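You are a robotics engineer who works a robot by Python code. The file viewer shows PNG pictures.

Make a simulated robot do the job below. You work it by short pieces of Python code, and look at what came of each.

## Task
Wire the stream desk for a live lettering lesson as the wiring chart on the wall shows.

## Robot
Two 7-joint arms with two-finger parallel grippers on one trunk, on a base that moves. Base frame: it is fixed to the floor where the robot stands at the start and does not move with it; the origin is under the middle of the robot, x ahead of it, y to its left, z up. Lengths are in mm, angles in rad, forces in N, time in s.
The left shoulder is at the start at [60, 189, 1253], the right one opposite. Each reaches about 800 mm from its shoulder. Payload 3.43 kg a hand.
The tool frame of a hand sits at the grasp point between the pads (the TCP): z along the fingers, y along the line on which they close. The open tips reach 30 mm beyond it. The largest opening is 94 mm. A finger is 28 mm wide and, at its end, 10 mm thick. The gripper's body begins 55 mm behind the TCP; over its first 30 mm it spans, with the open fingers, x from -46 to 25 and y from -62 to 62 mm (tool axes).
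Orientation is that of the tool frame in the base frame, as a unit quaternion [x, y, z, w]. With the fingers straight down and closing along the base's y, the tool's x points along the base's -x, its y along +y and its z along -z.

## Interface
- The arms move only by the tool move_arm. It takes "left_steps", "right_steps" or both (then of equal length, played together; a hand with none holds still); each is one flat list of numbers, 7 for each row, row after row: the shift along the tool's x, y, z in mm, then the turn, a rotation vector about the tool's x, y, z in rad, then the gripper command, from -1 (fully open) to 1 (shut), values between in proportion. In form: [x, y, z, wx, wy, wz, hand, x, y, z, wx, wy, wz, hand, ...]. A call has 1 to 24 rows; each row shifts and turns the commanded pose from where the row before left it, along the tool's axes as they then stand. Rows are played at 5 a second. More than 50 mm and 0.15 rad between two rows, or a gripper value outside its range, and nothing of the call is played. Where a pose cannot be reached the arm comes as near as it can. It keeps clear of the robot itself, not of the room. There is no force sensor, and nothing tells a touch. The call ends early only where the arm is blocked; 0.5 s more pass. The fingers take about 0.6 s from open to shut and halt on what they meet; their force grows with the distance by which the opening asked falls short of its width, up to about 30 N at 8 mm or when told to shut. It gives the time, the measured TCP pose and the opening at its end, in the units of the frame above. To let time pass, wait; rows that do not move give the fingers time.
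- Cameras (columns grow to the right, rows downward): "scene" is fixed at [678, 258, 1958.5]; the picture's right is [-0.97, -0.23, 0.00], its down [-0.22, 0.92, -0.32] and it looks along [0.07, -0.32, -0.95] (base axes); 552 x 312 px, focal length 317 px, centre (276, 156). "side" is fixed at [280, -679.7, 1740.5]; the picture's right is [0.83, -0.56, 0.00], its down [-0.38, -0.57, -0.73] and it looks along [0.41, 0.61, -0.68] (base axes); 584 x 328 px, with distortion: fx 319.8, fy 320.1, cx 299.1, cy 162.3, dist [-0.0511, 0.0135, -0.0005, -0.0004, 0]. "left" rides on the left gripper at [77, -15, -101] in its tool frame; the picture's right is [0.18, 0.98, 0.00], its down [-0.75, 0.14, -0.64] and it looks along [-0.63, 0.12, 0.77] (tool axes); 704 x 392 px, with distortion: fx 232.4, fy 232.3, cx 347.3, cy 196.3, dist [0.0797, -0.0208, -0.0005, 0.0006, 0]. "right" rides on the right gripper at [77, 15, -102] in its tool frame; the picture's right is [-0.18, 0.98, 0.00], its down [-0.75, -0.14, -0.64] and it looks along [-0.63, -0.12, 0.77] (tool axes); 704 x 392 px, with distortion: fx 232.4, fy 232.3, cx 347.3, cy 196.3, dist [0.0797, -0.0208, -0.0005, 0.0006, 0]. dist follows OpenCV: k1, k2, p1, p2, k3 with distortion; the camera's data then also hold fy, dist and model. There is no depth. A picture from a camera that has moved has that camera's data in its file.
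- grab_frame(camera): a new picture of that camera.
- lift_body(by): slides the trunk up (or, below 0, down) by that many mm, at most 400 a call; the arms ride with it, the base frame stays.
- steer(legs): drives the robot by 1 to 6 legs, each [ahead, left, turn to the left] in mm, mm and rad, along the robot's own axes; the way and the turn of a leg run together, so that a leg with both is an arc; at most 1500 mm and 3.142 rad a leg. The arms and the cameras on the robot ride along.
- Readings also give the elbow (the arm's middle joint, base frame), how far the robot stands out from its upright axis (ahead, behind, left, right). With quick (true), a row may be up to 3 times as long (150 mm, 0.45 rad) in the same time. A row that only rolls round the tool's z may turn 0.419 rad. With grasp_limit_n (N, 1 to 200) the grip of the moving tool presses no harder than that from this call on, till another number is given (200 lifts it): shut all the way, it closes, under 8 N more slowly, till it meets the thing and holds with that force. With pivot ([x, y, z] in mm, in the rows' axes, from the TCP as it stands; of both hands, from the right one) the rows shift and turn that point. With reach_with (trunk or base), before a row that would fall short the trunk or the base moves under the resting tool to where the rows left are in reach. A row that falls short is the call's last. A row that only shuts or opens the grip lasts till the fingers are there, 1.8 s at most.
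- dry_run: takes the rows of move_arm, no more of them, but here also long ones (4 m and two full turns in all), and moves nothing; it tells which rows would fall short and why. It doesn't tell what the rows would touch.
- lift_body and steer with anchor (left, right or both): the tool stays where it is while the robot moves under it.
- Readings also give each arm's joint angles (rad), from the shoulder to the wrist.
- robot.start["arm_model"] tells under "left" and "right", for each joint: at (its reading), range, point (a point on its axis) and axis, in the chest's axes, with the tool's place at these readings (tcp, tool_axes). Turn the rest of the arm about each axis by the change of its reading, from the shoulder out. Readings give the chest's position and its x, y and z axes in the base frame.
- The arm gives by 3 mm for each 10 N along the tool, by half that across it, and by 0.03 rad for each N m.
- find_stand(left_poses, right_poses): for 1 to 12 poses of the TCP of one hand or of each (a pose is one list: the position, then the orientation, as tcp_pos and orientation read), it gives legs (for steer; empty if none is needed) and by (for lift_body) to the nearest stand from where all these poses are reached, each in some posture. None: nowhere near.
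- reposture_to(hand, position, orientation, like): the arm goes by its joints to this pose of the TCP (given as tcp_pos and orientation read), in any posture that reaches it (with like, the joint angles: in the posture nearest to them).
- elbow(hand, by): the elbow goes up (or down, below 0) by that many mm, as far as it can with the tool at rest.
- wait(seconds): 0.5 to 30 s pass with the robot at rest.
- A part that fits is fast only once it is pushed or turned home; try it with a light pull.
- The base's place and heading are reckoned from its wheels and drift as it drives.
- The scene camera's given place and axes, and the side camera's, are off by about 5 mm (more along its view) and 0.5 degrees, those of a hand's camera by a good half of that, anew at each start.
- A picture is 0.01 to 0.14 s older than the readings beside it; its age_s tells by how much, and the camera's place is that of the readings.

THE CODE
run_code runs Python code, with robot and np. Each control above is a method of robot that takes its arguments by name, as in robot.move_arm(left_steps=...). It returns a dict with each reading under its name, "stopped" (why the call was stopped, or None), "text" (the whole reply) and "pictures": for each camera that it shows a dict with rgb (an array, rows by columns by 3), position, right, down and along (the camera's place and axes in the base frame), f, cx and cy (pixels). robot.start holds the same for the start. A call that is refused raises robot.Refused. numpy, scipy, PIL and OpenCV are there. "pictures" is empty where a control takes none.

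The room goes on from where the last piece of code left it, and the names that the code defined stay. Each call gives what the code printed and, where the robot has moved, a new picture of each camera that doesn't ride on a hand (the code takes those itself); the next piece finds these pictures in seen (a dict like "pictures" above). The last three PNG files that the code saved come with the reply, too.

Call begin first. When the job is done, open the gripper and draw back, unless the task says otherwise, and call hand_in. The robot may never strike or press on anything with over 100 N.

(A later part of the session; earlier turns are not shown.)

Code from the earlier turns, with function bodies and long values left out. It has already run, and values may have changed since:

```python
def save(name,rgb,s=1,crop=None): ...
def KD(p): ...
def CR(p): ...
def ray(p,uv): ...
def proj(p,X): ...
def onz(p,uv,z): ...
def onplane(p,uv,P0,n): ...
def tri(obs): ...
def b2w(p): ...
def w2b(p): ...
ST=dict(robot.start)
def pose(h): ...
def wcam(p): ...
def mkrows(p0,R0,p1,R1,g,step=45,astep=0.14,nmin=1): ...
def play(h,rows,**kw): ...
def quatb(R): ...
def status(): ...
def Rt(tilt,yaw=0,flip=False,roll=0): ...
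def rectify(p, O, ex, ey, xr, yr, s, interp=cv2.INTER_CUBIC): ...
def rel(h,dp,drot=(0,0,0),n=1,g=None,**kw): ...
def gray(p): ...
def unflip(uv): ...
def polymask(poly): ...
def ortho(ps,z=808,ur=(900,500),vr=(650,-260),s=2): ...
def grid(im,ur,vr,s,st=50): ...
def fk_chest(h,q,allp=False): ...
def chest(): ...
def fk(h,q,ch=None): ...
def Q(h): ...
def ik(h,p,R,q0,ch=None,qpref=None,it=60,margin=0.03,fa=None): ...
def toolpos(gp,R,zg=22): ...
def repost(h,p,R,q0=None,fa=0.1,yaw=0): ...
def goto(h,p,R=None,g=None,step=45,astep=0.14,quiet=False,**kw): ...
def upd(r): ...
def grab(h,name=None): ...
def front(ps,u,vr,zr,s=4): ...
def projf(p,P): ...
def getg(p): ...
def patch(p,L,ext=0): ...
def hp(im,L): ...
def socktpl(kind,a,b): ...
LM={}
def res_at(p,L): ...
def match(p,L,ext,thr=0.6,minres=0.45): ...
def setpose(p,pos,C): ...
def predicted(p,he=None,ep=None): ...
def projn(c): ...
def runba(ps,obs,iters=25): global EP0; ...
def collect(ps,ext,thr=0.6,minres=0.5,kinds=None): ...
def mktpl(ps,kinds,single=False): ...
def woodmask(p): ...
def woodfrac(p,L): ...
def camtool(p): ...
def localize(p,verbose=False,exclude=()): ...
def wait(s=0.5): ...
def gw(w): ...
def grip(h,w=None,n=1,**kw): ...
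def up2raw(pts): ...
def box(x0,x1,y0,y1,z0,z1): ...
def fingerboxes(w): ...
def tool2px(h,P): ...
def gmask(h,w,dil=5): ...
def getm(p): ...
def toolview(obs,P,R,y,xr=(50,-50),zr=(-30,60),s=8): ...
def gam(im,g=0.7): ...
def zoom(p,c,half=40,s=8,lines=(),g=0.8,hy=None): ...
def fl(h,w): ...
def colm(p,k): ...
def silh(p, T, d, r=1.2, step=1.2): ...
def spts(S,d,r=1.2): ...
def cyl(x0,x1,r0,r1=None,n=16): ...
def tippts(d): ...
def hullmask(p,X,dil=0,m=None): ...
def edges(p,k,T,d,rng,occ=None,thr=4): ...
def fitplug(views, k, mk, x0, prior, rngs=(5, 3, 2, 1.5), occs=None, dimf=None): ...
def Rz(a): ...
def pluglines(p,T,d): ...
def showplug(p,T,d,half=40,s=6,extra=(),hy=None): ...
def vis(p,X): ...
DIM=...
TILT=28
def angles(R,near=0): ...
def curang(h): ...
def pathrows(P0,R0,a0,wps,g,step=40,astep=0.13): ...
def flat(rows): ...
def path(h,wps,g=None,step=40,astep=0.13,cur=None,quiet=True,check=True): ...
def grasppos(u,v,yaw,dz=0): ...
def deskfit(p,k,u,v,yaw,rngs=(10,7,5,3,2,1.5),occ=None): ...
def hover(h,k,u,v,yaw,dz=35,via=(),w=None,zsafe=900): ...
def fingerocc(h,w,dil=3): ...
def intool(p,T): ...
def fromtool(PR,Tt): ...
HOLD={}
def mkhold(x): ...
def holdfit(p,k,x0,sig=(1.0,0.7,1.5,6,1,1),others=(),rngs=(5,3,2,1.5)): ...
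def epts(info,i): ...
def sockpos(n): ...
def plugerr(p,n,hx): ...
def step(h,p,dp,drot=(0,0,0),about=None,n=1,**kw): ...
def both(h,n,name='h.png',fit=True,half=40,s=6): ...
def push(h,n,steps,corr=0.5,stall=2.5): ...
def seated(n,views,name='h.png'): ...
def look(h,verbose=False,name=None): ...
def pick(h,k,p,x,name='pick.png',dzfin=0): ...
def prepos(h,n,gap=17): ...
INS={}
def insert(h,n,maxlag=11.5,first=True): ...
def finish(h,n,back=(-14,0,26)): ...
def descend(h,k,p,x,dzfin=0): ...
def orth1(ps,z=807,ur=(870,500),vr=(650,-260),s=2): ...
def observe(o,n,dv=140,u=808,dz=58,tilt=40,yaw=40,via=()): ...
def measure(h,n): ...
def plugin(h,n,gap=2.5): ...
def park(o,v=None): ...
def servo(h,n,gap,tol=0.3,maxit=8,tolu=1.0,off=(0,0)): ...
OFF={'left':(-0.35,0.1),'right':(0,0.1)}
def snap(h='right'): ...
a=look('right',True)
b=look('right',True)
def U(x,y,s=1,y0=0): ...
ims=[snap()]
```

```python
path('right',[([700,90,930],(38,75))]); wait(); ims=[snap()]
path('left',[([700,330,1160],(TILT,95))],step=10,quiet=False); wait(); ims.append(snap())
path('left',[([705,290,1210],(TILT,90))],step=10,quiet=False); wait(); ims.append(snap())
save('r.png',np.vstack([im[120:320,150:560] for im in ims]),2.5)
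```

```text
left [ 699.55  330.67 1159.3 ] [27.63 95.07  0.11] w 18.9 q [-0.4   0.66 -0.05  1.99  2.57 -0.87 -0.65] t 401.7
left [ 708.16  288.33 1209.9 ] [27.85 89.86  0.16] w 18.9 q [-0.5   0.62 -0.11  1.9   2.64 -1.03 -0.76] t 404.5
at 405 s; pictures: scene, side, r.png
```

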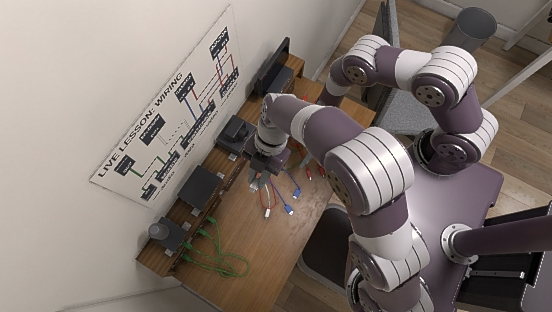

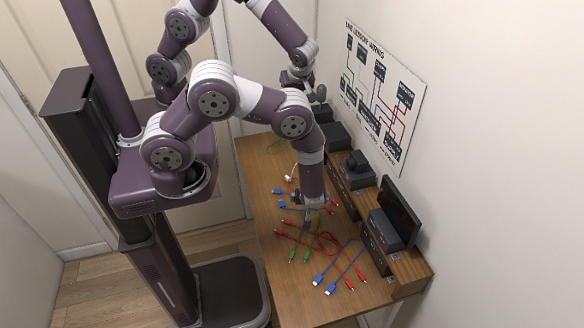

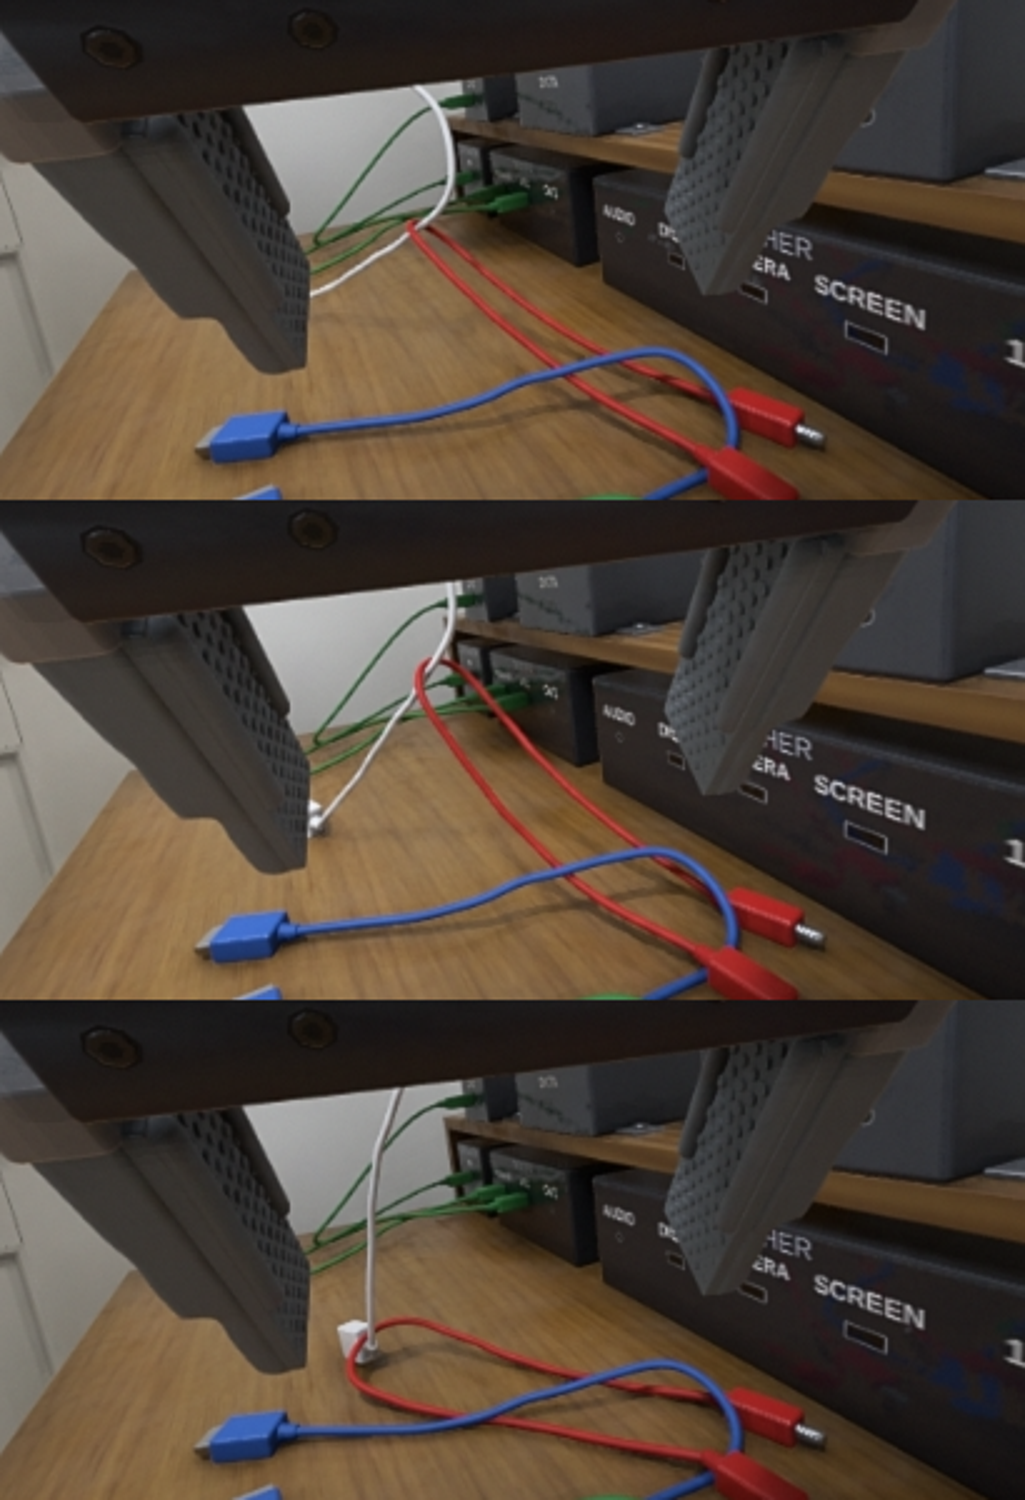

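```python
ims=[]
for P,a_ in [([705,275,1245],(TILT,80)),([705,265,1280],(TILT,70)),([705,260,1310],(TILT,65))]:
    path('left',[(P,a_)],step=8,quiet=False); wait(1); ims.append(snap())
save('r.png',np.vstack([im[120:320,150:560] for im in ims]),2.5)
```

```text
left [ 704.51  274.66 1245.7 ] [28.22 79.99 -0.03] w 18.9 q [-0.55  0.53 -0.13  1.94  2.61 -1.06 -0.88] t 406.4
left [ 701.8   267.13 1282.  ] [28.15 69.93 -0.04] w 18.9 q [-0.58  0.45 -0.15  1.96  2.6  -1.09 -1.04] t 409.0
left [ 705.42  258.41 1310.1 ] [27.76 65.09  0.05] w 18.9 q [-0.6   0.41 -0.18  1.92  2.61 -1.13 -1.15] t 411.2
at 412 s; pictures: scene, side, r.png
```

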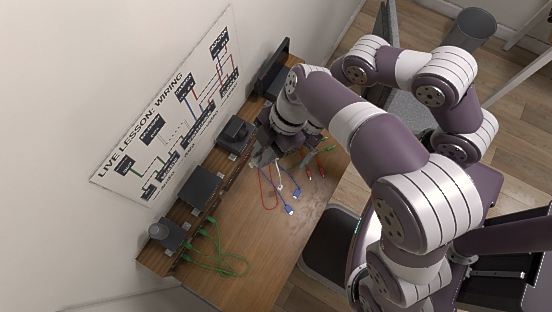

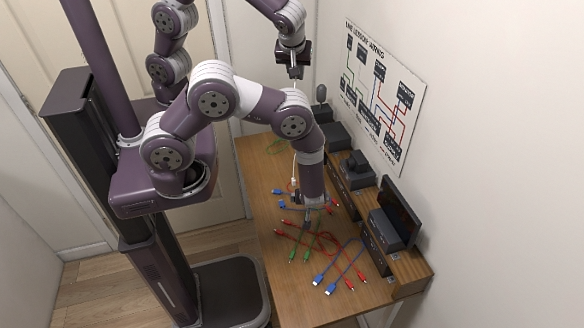

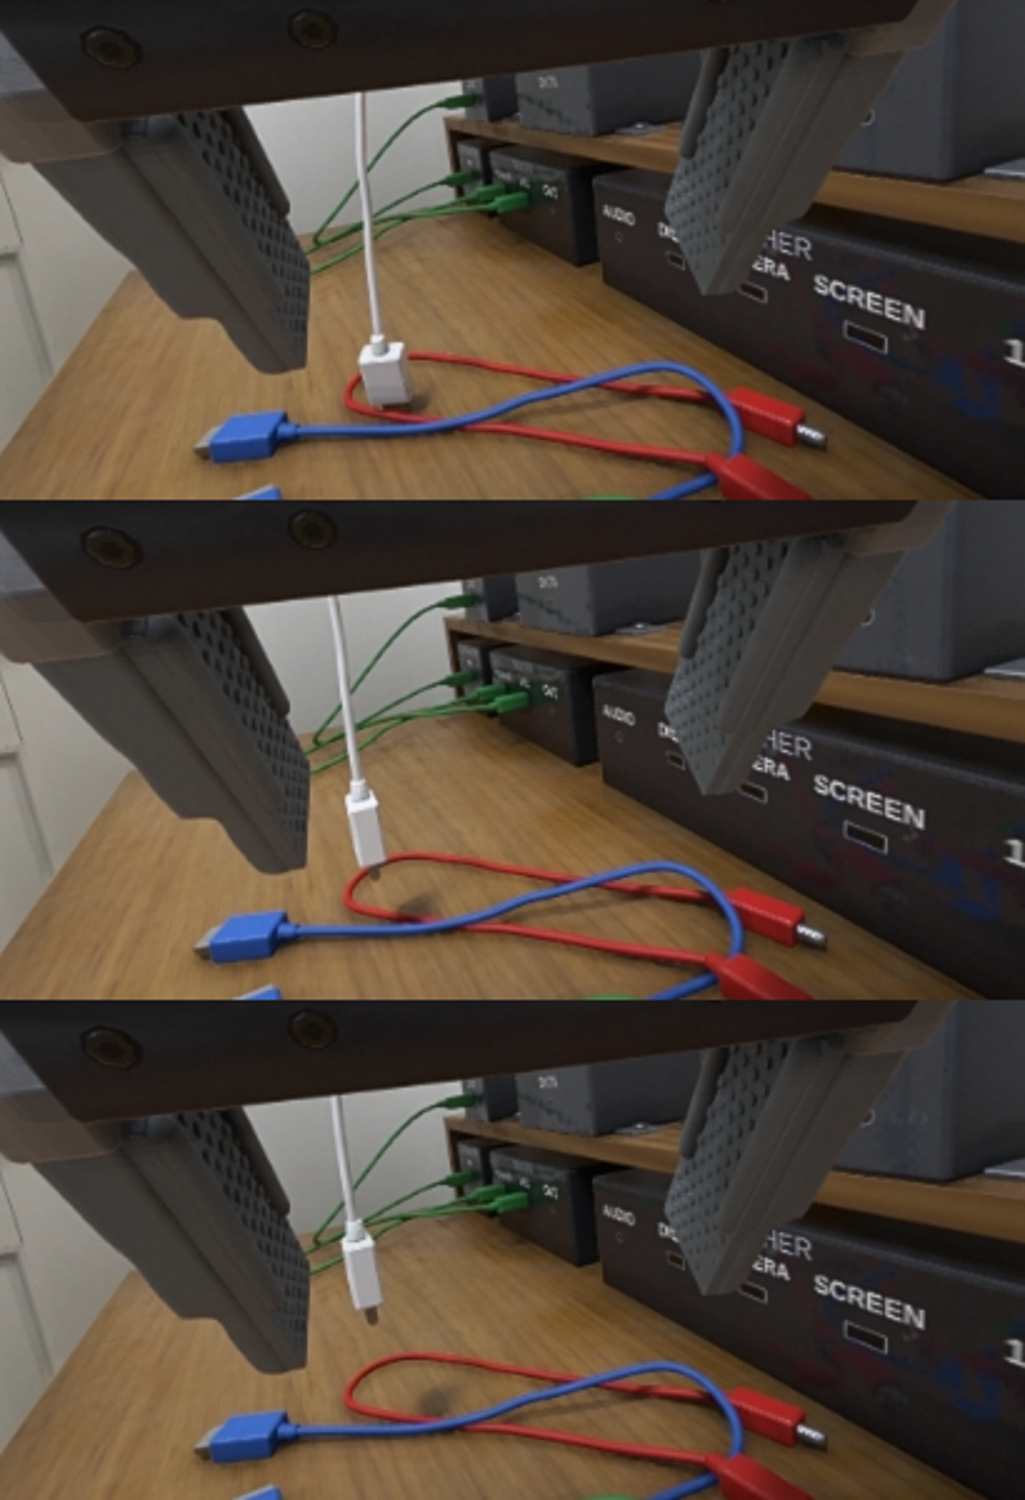

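```python
path('left',[([700,420,1300],(TILT,40)),([650,590,1290],(TILT,5))],step=20,astep=0.08,quiet=False); wait(2)
path('right',[([690,200,960],(38,75)),([640,400,930],(38,85))],quiet=False); wait()
a=look('right'); save('r.png',a['rgb'][::-1,::-1],2)
```

```text
Traceback (most recent call last):
  File "code58", line 2, in <module>
    path('left',[([700,420,1300],(TILT,40)),([650,590,1290],(TILT,5))],step=20,astep=0.08,quiet=False); wait(2)
    ~~~~^^^^^^^^^^^^^^^^^^^^^^^^^^^^^^^^^^^^^^^^^^^^^^^^^^^^^^^^^^^^^^^^^^^^^^^^^^^^^^^^^^^^^^^^^^^^^^
  File "code29", line 28, in path
    if bad: raise RuntimeError('dry run: '+str(bad))
            ^^^^^^^^^^^^^^^^^^^^^^^^^^^^^^^^^^^^^^^^
RuntimeError: dry run: ['left hand would fall short: row 13, 14, 15, 16, 17, 18 (row 13: joint 5 at its end (1 is at the shoulder); short by 7.0 mm and 0.017 rad; another posture of the arm reaches the last pose; with reach_with the robot looks for a place from which the rows are in reach)']
at 412 s; pictures: scene, side
```

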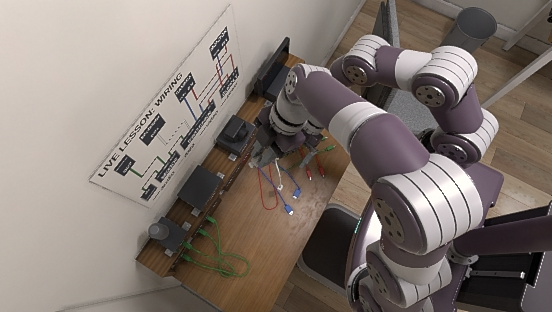

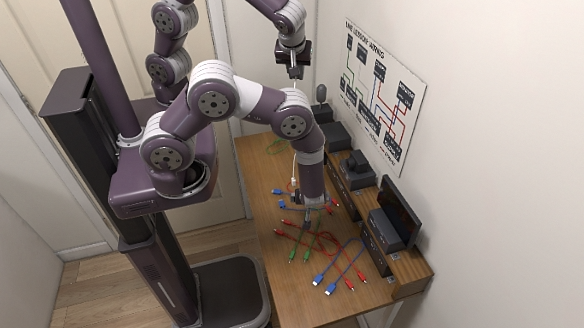

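```python
path('left',[([705,300,1310],(75,65)),([700,420,1300],(78,40)),([650,590,1280],(78,5))],step=20,astep=0.08,quiet=False); wait(2)
path('right',[([690,200,960],(38,75)),([640,400,930],(38,85))],quiet=False); wait()
a=look('right'); save('r.png',a['rgb'][::-1,::-1],2)
```

```text
left [ 651.86  592.19 1280.1 ] [77.75  5.15  0.03] w 18.6 q [ 1.07  0.1   0.5   2.37 -1.03 -1.26  0.15] t 419.1
right [643.12 398.91 930.6 ] [38.   84.71 -0.32] w 93.8 q [-0.75  0.94  0.86  1.06 -1.06 -0.48  0.4 ] t 424.1
at 425 s; pictures: scene, side, r.png
```

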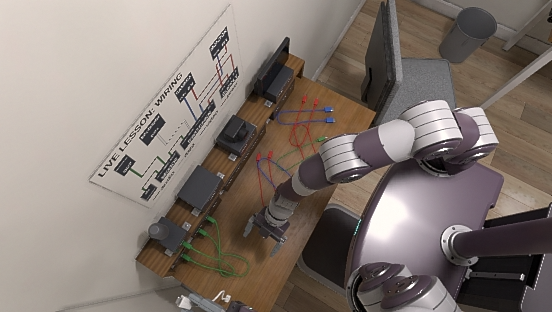

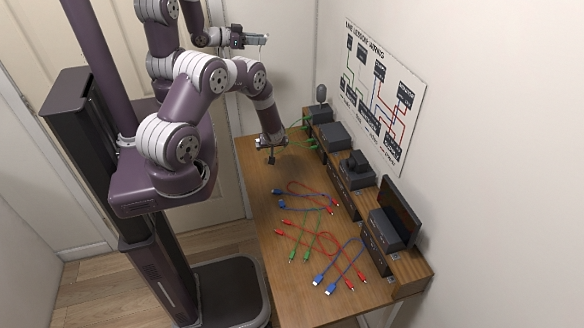

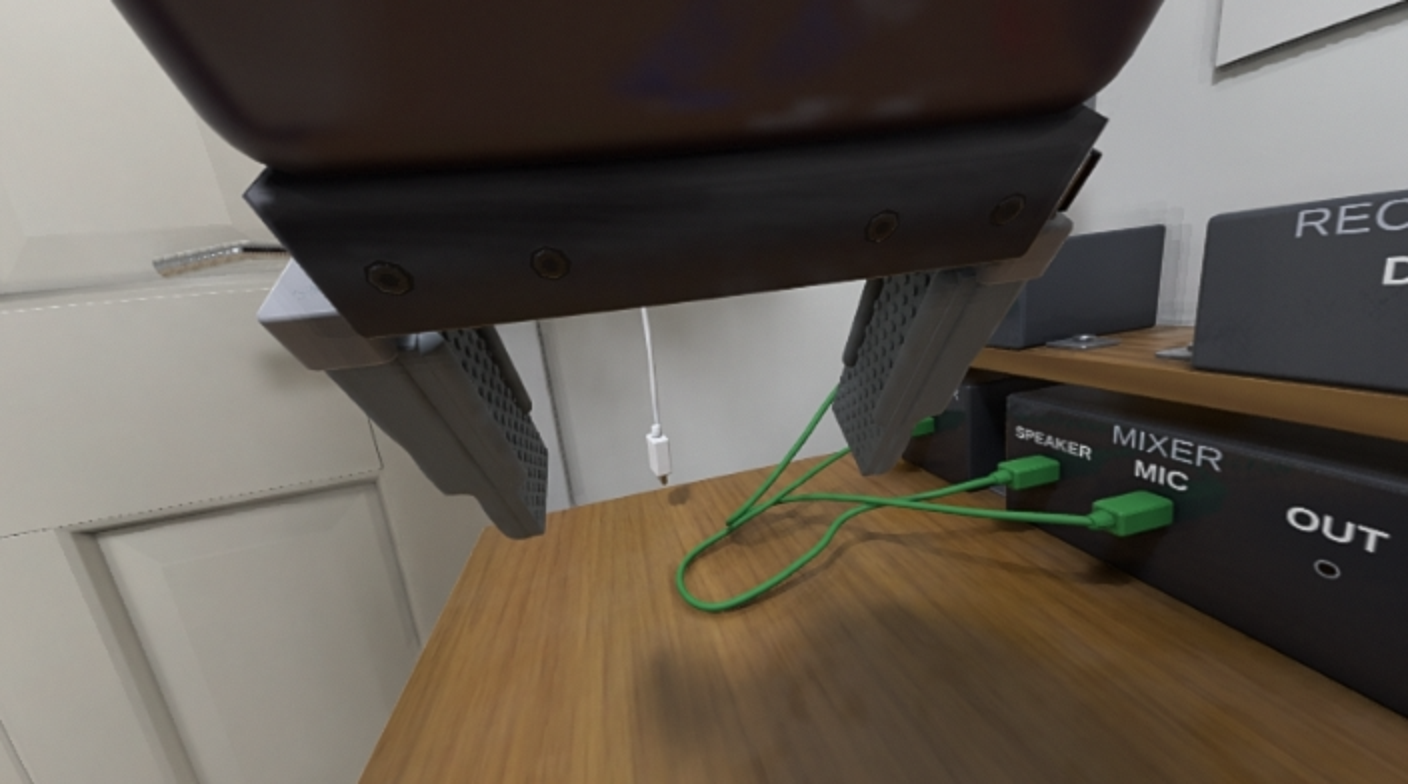

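```python
path('right',[([680,200,960],(38,70)),([690,90,930],(38,75))],quiet=False)
path('left',[([630,500,1310],(75,-15)),([605,440,1300],(72,-35))],step=15,astep=0.06,quiet=False); wait(3)
ims=[snap()]
path('left',[([605,440,1265],(70,-35)),([625,420,1225],(68,-35))],step=8,quiet=False); wait(1); ims.append(snap())
path('left',[([665,385,1160],(60,-35))],step=10,quiet=False); wait(1); ims.append(snap())
save('r.png',np.vstack([im[130:330,100:510] for im in ims]),2.5)
```

```text
right [691.    89.42 925.3 ] [37.99 75.02  0.46] w 93.8 q [ 0.13  0.81  1.01  1.27 -1.52 -0.66  0.1 ] t 430.5
left [ 604.26  439.59 1299.1 ] [ 72.17 -35.06  -0.03] w 18.6 q [ 1.05 -0.04  0.39  2.5  -1.76 -1.3   0.3 ] t 433.7
left [ 625.55  419.66 1226.4 ] [ 67.93 -35.35  -0.05] w 18.6 q [ 0.87  0.06  0.56  2.44 -1.53 -1.18  0.08] t 439.8
left [ 665.71  383.25 1157.4 ] [ 60.12 -34.91  -0.07] w 18.6 q [ 0.53  0.21  0.68  2.31 -1.12 -1.07 -0.06] t 443.0
at 444 s; pictures: scene, side, r.png
```

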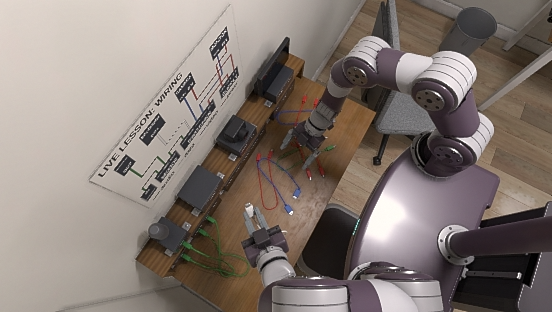

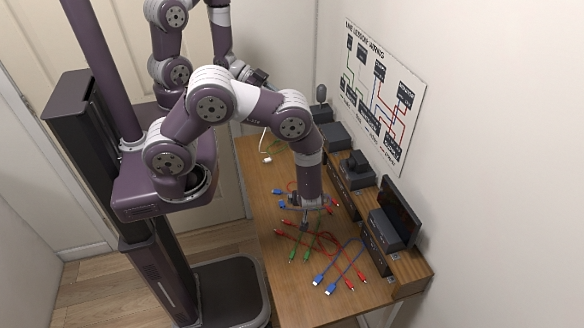

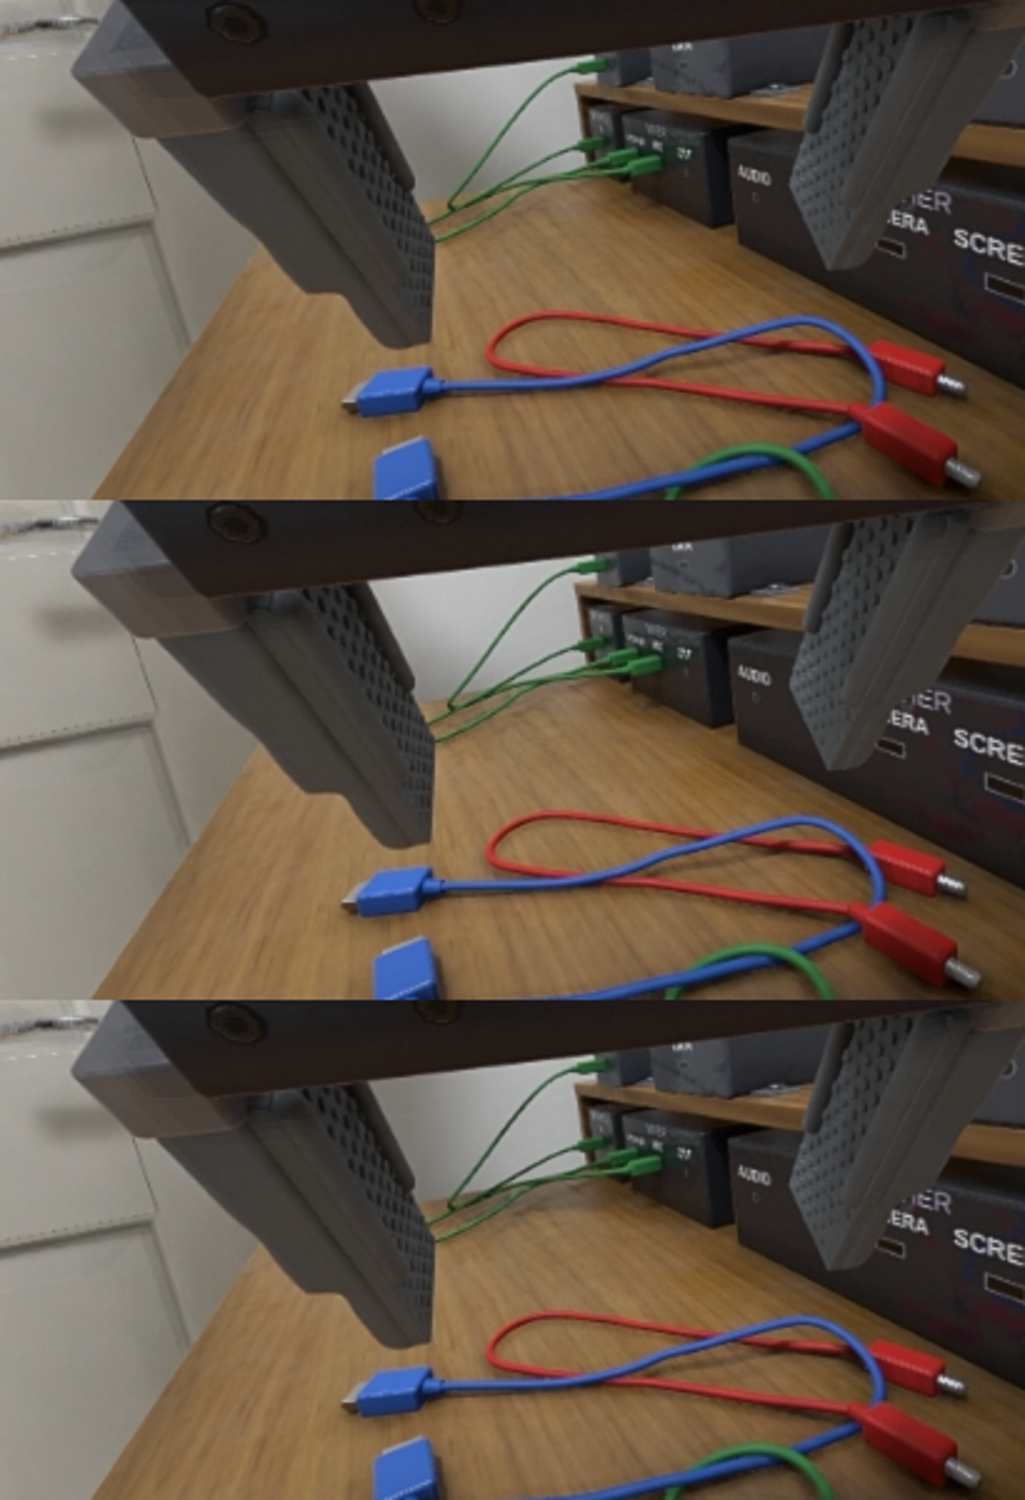

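```python
path('right',[([640,170,900],(38,95))],quiet=False); wait()
a=look('right'); save('r.png',a['rgb'][::-1,::-1],2)
save('s.png',robot.grab_frame(camera='side')['pictures']['side']['rgb'][90:200,220:340],8)
```

```text
right [639.58 169.98 903.  ] [37.96 94.78 -0.32] w 93.8 q [-0.12  0.84  1.03  1.26 -1.55 -0.66  0.02] t 445.1
at 446 s; pictures: scene, side, r.png, s.png
```

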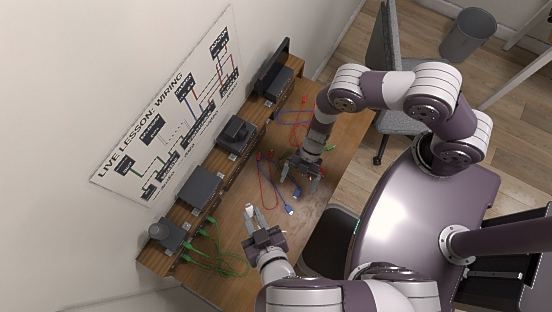

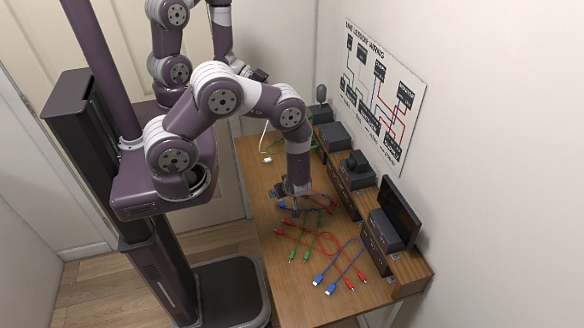

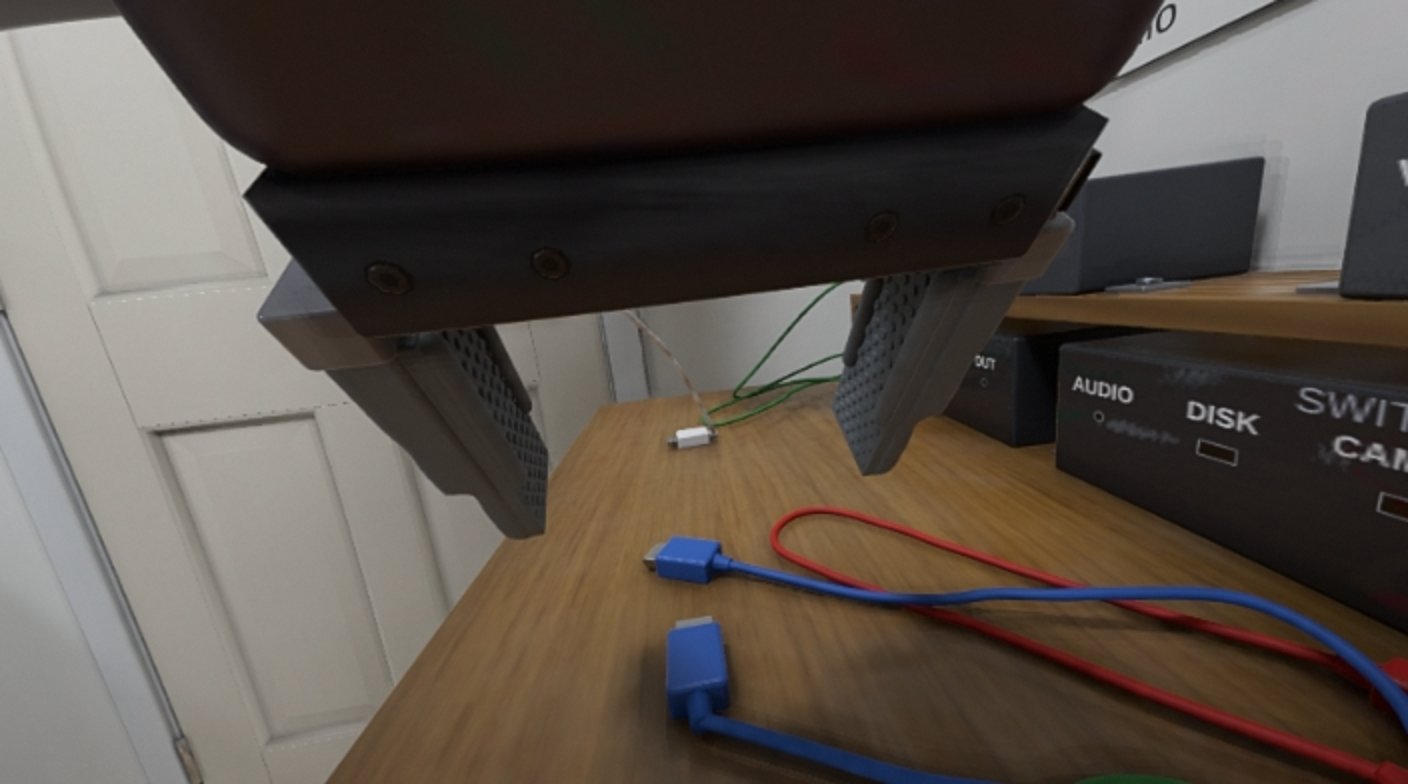

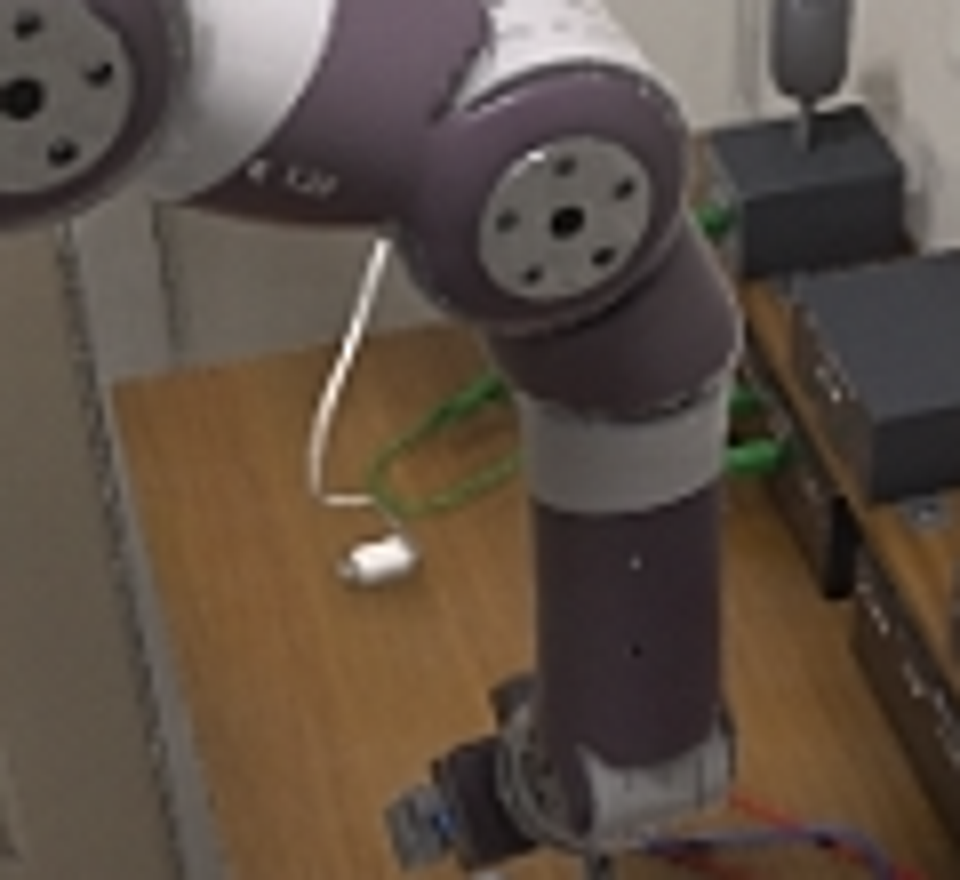

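```python
path('right',[([660,100,960],(38,70)),([720,0,970],(40,40))],g=1.)
path('left',[([750,300,1110],(50,-35)),([775,255,1000],(35,-20)),([780,235,900],(TILT,0)),(prepos('left','SW_DISK'),(TILT,0))],step=15,astep=0.08,quiet=False)
observe('right','SW_DISK')
a,b=measure('left','SW_DISK')
```

```text
left [797.66 231.92 867.5 ] [28.1  -0.11  0.03] w 18.6 q [-0.41  1.26  0.42  1.31  0.57 -0.35 -0.18] t 455.5
right [806.5   95.51 903.5 ] [40.1  39.81  0.05] w 0.0 q [-0.    0.95  0.97  1.04 -0.86 -0.56  0.22] t 457.1
hold fit [ 32.47  -0.08 -24.96   0.96   0.13  -0.01] [15, 13] 0.15 [0.3  0.25 0.22 0.75 0.47 0.44]
tip err (array([-12.69,   1.79,  -0.49]), array([-0.04, -1.05, -0.34])) loc 12 6
['MX_SPK_l', 'MX_MIC_l', 'MX_OUT', 'MX_OUT_l', 'SW_CAM', 'SW_SCR', 'SW_SCR_l', 'SW_12', 'SW_12_l', 'tMIXa', 'tMIXb', 'tSWb'] [0.09 0.07 0.22] [0.33 0.21 0.29]
at 458 s; pictures: scene, side, h.png, r.png
```

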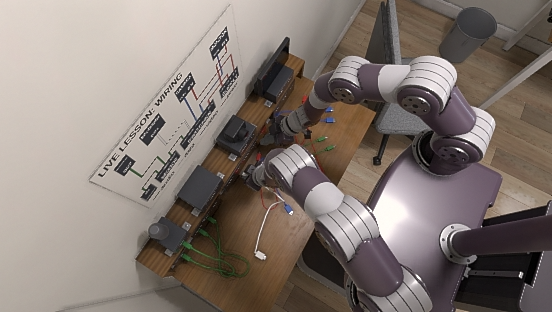

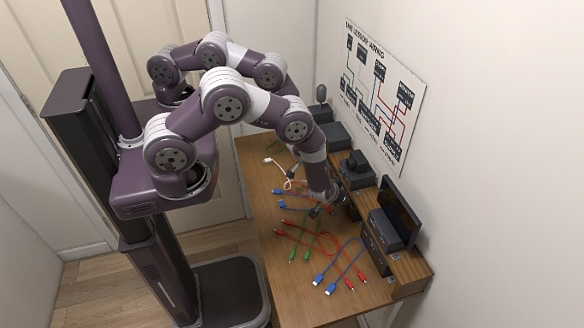

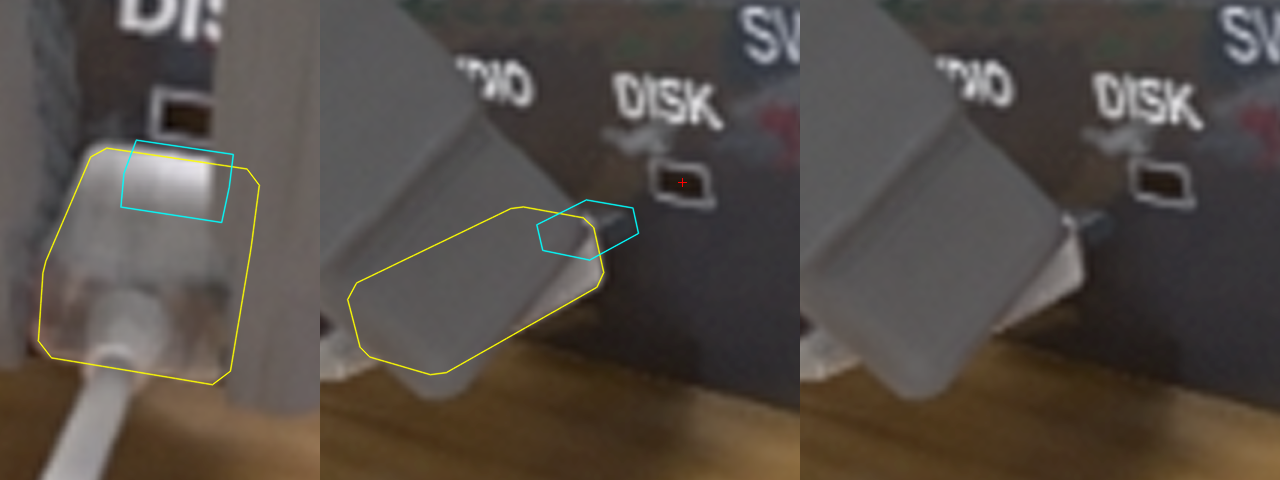

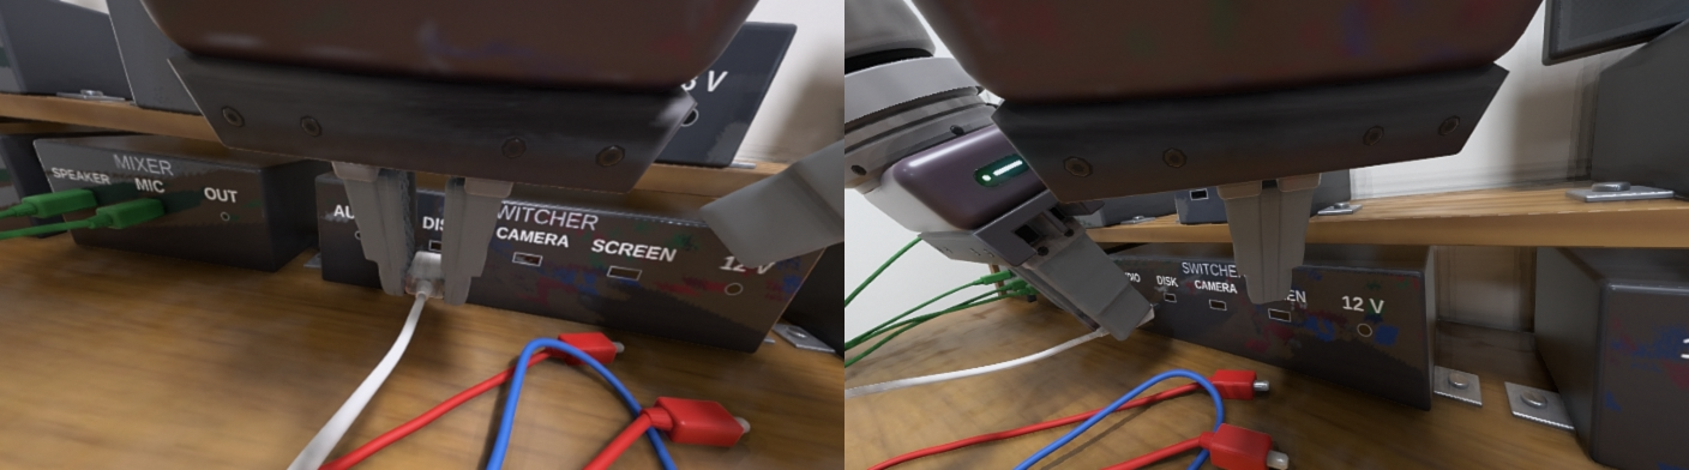

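```python
DIM['u']['tl']=8.; HOLD['left'][2]+=0.2
def insert(h,n,maxlag=11.5,first=True):
    tl=DIM[LM[n]['kind']]['tl']
    p=look(h); e,er,T=plugerr(p,n,HOLD[h])
    if first: INS.update(cmd=e[0],er0=er.copy())
    still=0
    for it in range(20):
        last=e[0]; s=2.5 if e[0]<tl-1.5 else 1.5
        step(h,p,[s,0,0]); INS['cmd']+=s
        p=look(h); e,er,T=plugerr(p,n,HOLD[h]); lag=INS['cmd']-e[0]; INS['lag']=lag;INS['e']=e
        print(' push lag',round(lag,1),'tip',e,'rot',er,'loc',p['loc'],'w',ST[h+'_grip_width'])
        if e[0]<0.8 and lag>4: print('blocked at the mouth'); return False
        if e[0]>tl-1.5 and e[0]-last<0.25:
            still+=1
            if (still>=2 and lag>6) or lag>9.5: return True
        if e[0]>tl+2.5: print('hand ran past: slip?'); return False
        if lag>maxlag: print('stuck'); return False
    return False
plugin('left','SW_DISK')
```

```text
servo 9 [-2.2  -0.53  0.33] rot [ 0.11 -0.    0.22] loc 11 sd [0.09 0.06 0.19]
 push lag 0.4 tip [-0.13 -0.4   0.26] rot [0.1  0.02 0.19] loc 11 w 18.6
 push lag 1.9 tip [ 0.94 -0.47  0.3 ] rot [0.14 0.08 0.2 ] loc 12 w 18.6
 push lag 3.0 tip [ 2.29 -0.51  0.25] rot [0.14 0.03 0.18] loc 12 w 18.6
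 push lag 5.0 tip [ 2.82 -0.51  0.28] rot [0.18 0.52 0.13] loc 12 w 18.6
 push lag 3.8 tip [ 6.46 -0.24  0.22] rot [0.13 0.52 0.21] loc 13 w 18.6
 push lag 5.4 tip [ 7.4  -0.14  0.22] rot [0.09 0.6  0.06] loc 13 w 18.6
 push lag 6.9 tip [ 7.4  -0.14  0.19] rot [0.14 0.72 0.01] loc 13 w 18.6
 push lag 8.4 tip [ 7.43 -0.13  0.17] rot [0.17 0.67 0.08] loc 13 w 18.6
home True
pull [ 7.43 -0.11  0.26] [ 0.11 -0.36  0.24] moved -0.01
open (array([ 8.14,  0.14, -0.82]), array([ 0.14, -0.1 ,  0.23]))
SW_DISK shoulder offset [-0.61 -0.03  0.39] rot [ 0.22 -0.73 -1.02] [63, 53] 0.16 [0.14 0.1  0.12]
at 479 s; pictures: scene, side, h.png
```

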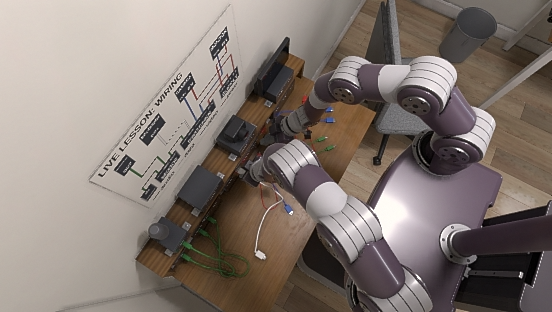

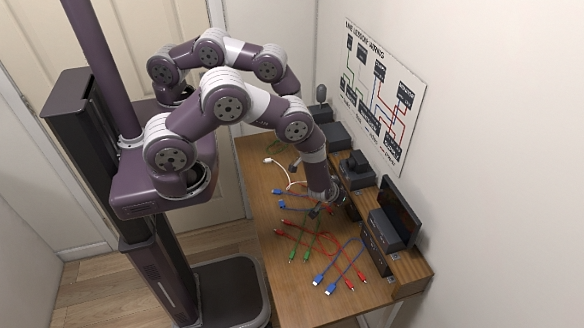

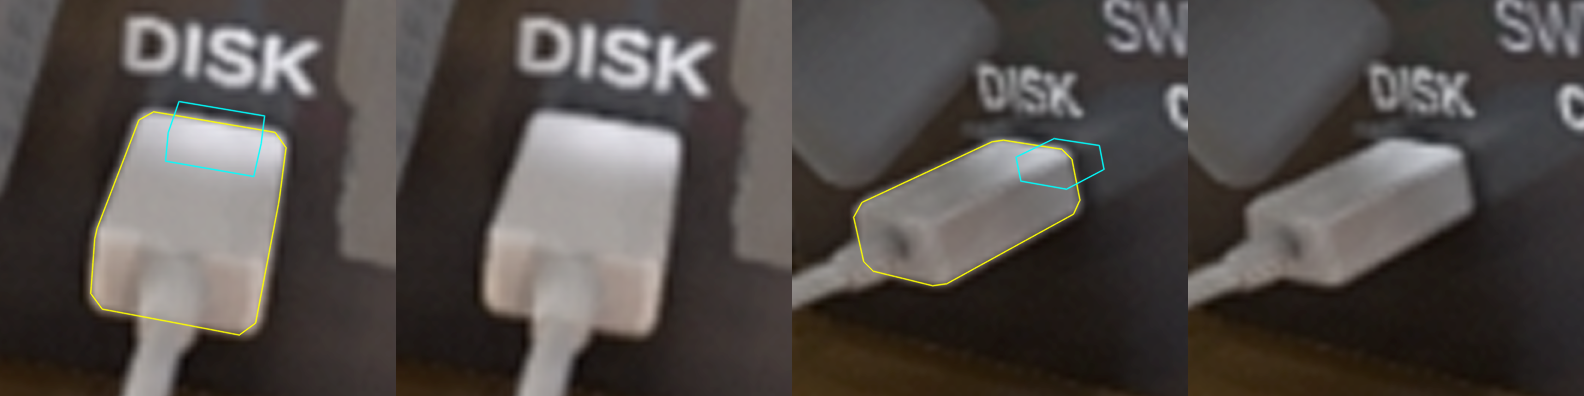

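```python
OFF['left']=(-0.3,0.1)
path('left',[([770,260,960],(TILT,0)),([680,440,1000],(TILT,-60))],g=-1.)
def survey(right=True,left=True):
    ps=[]
    if right:
        for P,a_ in [([640,150,990],(TILT,60)),([610,60,990],(TILT,0)),([610,-110,990],(TILT,0)),([690,-110,990],(TILT,75))]:
            path('right',[(P,a_)],g=-1.); wait(); ps.append(look('right'))
    if left: wait(); ps.append(look('left'))
    return ps
P=pose('right')[0]; path('right',[(P+[-40,-20,60],(40,40))])
SV=survey(); save('o.png',orth1(SV,vr=(500,-260),s=2.4))
```

```text
at 496 s; pictures: scene, side, o.png
```

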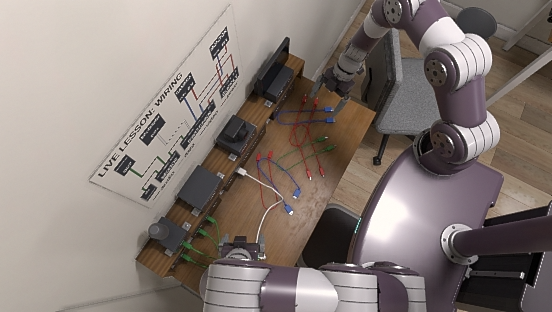

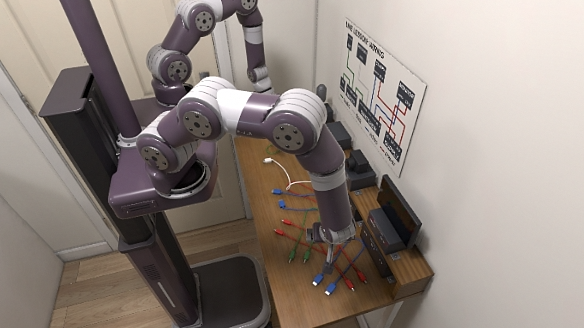

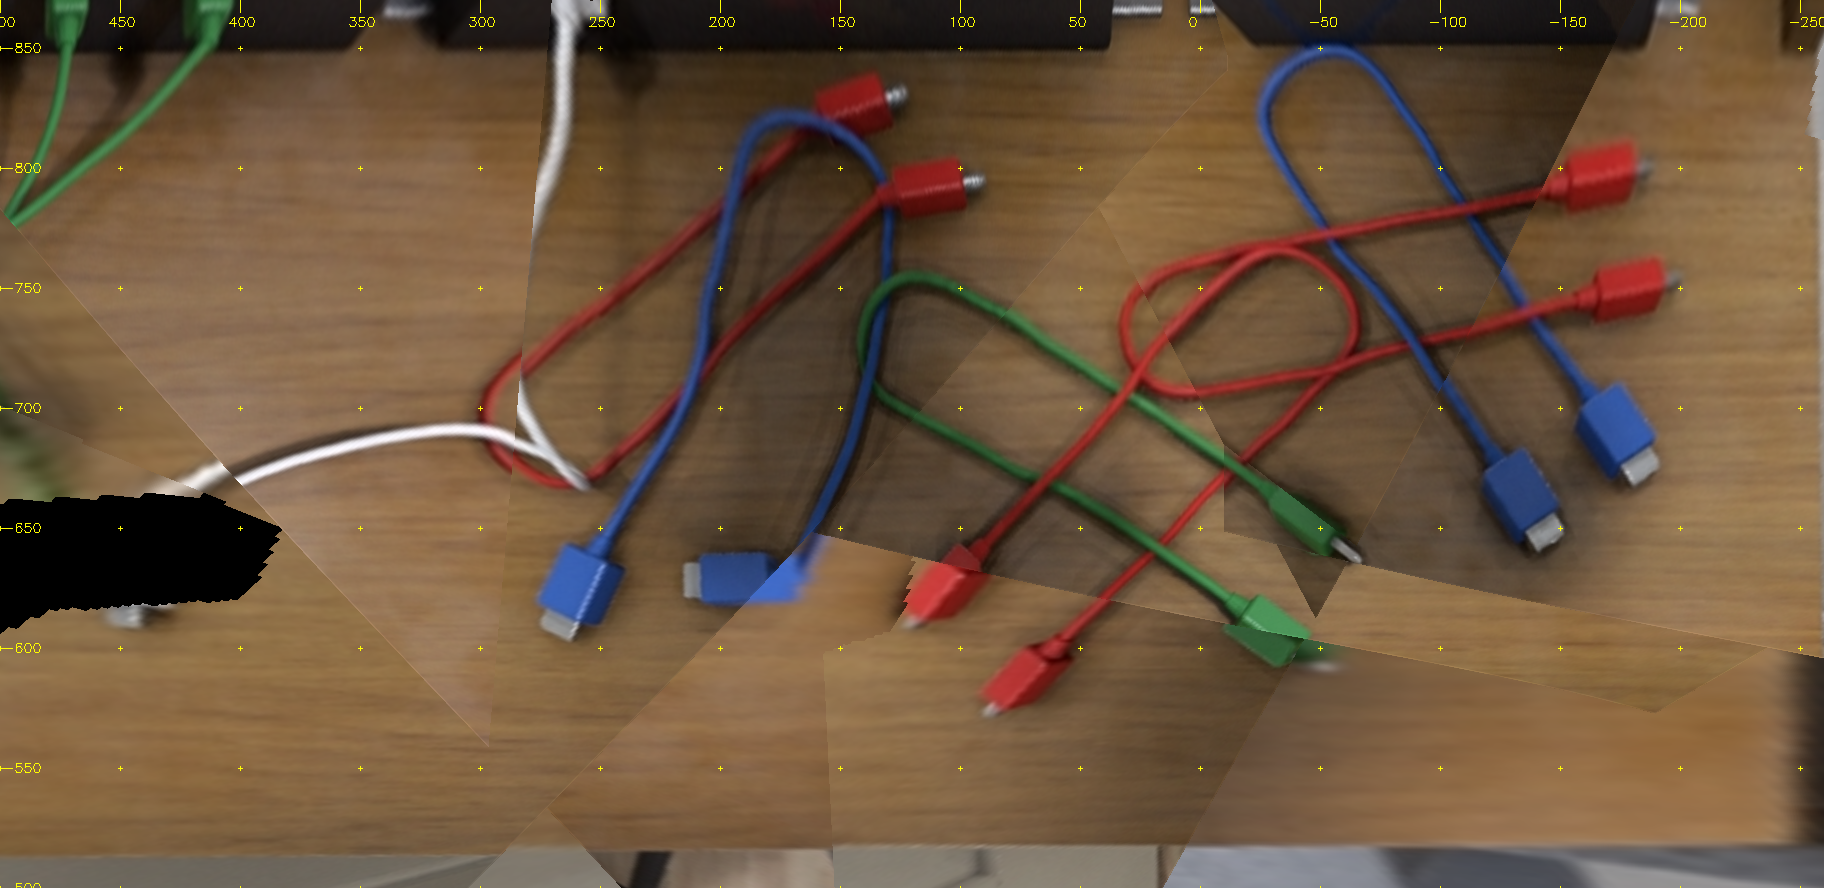

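```python
path('left',[([690,330,960],(35,-85))],g=-1.)
p,x=hover('right','a',643,-51,-127,via=[([680,-80,960],(TILT,0)),([660,-50,930],(TILT,-90))])
```

```text
right [658.84 -28.62 870.9 ] [  28.22 -127.14    0.01] w 30.4 q [-0.1   1.19  0.5   1.34  2.47 -0.58 -0.15] t 505.2
desk fit [ 644.15  -57.79 -127.32  808.65] [68] 0.1 [0.16 0.2  0.28 0.15]
at 506 s; pictures: scene, side, h.png
```

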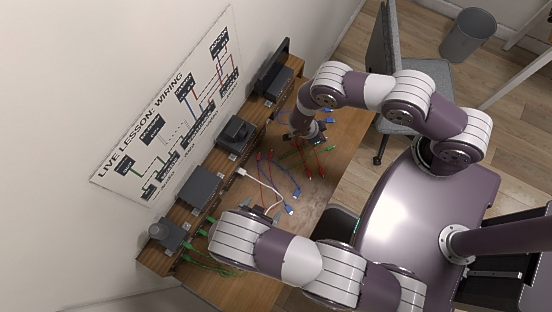

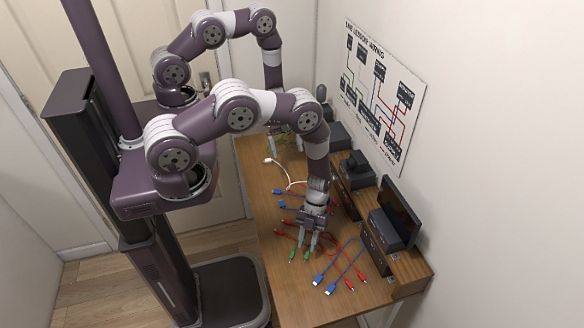

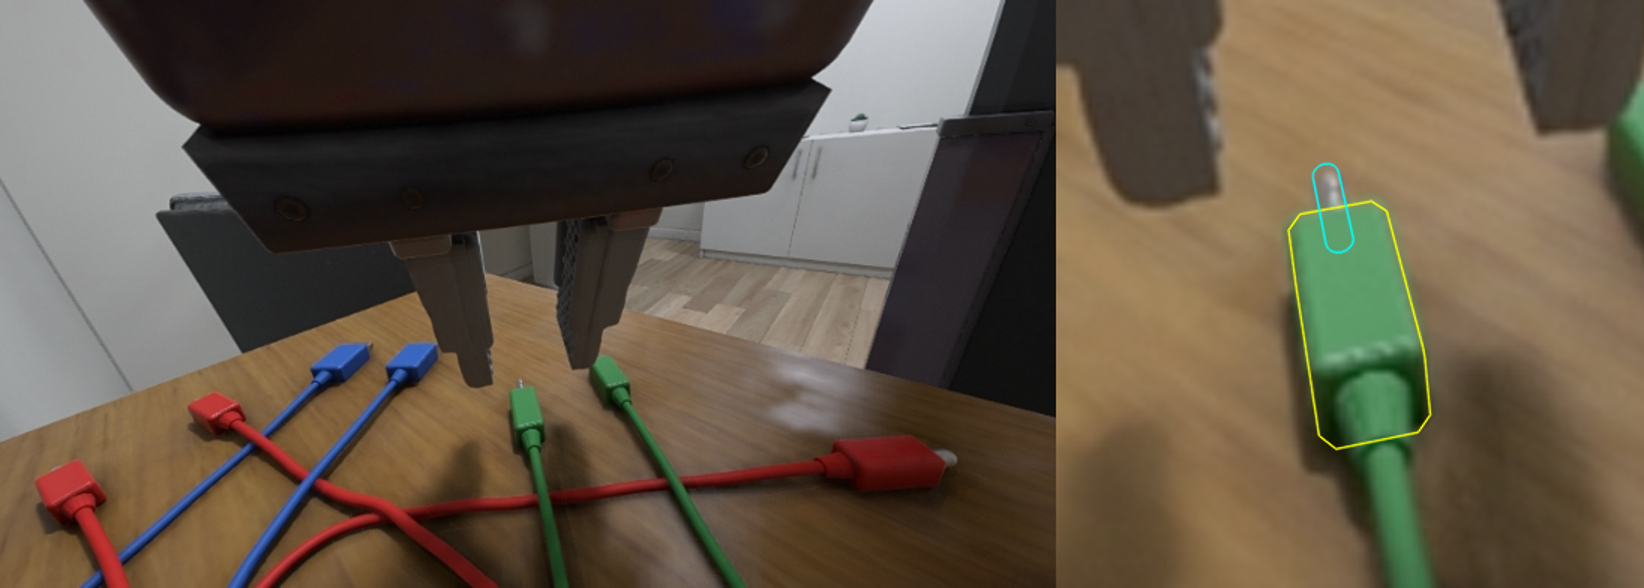

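```python
pick('right','a',p,x)
P=pose('right')[0]; ims=[]
for P1,a_ in [(P+[0,0,50],(TILT,-127)),([675,0,960],(TILT,-120)),([690,30,1040],(TILT,-110))]:
    path('right',[(P1,a_)],step=10); wait(); ims.append(snap('left'))
save('r.png',np.vstack([im[120:350,100:610] for im in ims]),2)
```

```text
desk fit [ 644.05  -57.98 -128.    808.61] [62] 0.19 [0.21 0.26 0.3  0.15]
to go (along, left, up) [ 1.34  2.51 -3.62]
reading vs touch -0.2
desk fit [ 644.65  -58.17 -127.85  808.61] [59] 0.2 [0.25 0.27 0.39 0.15]
left over [ 0.54 -0.41  1.  ] yaw 0.5
closed 11.8 hold [ 29.5    0.   -24.74  -0.09   0.     0.  ]
at 517 s; pictures: scene, side, pick.png, r.png
```

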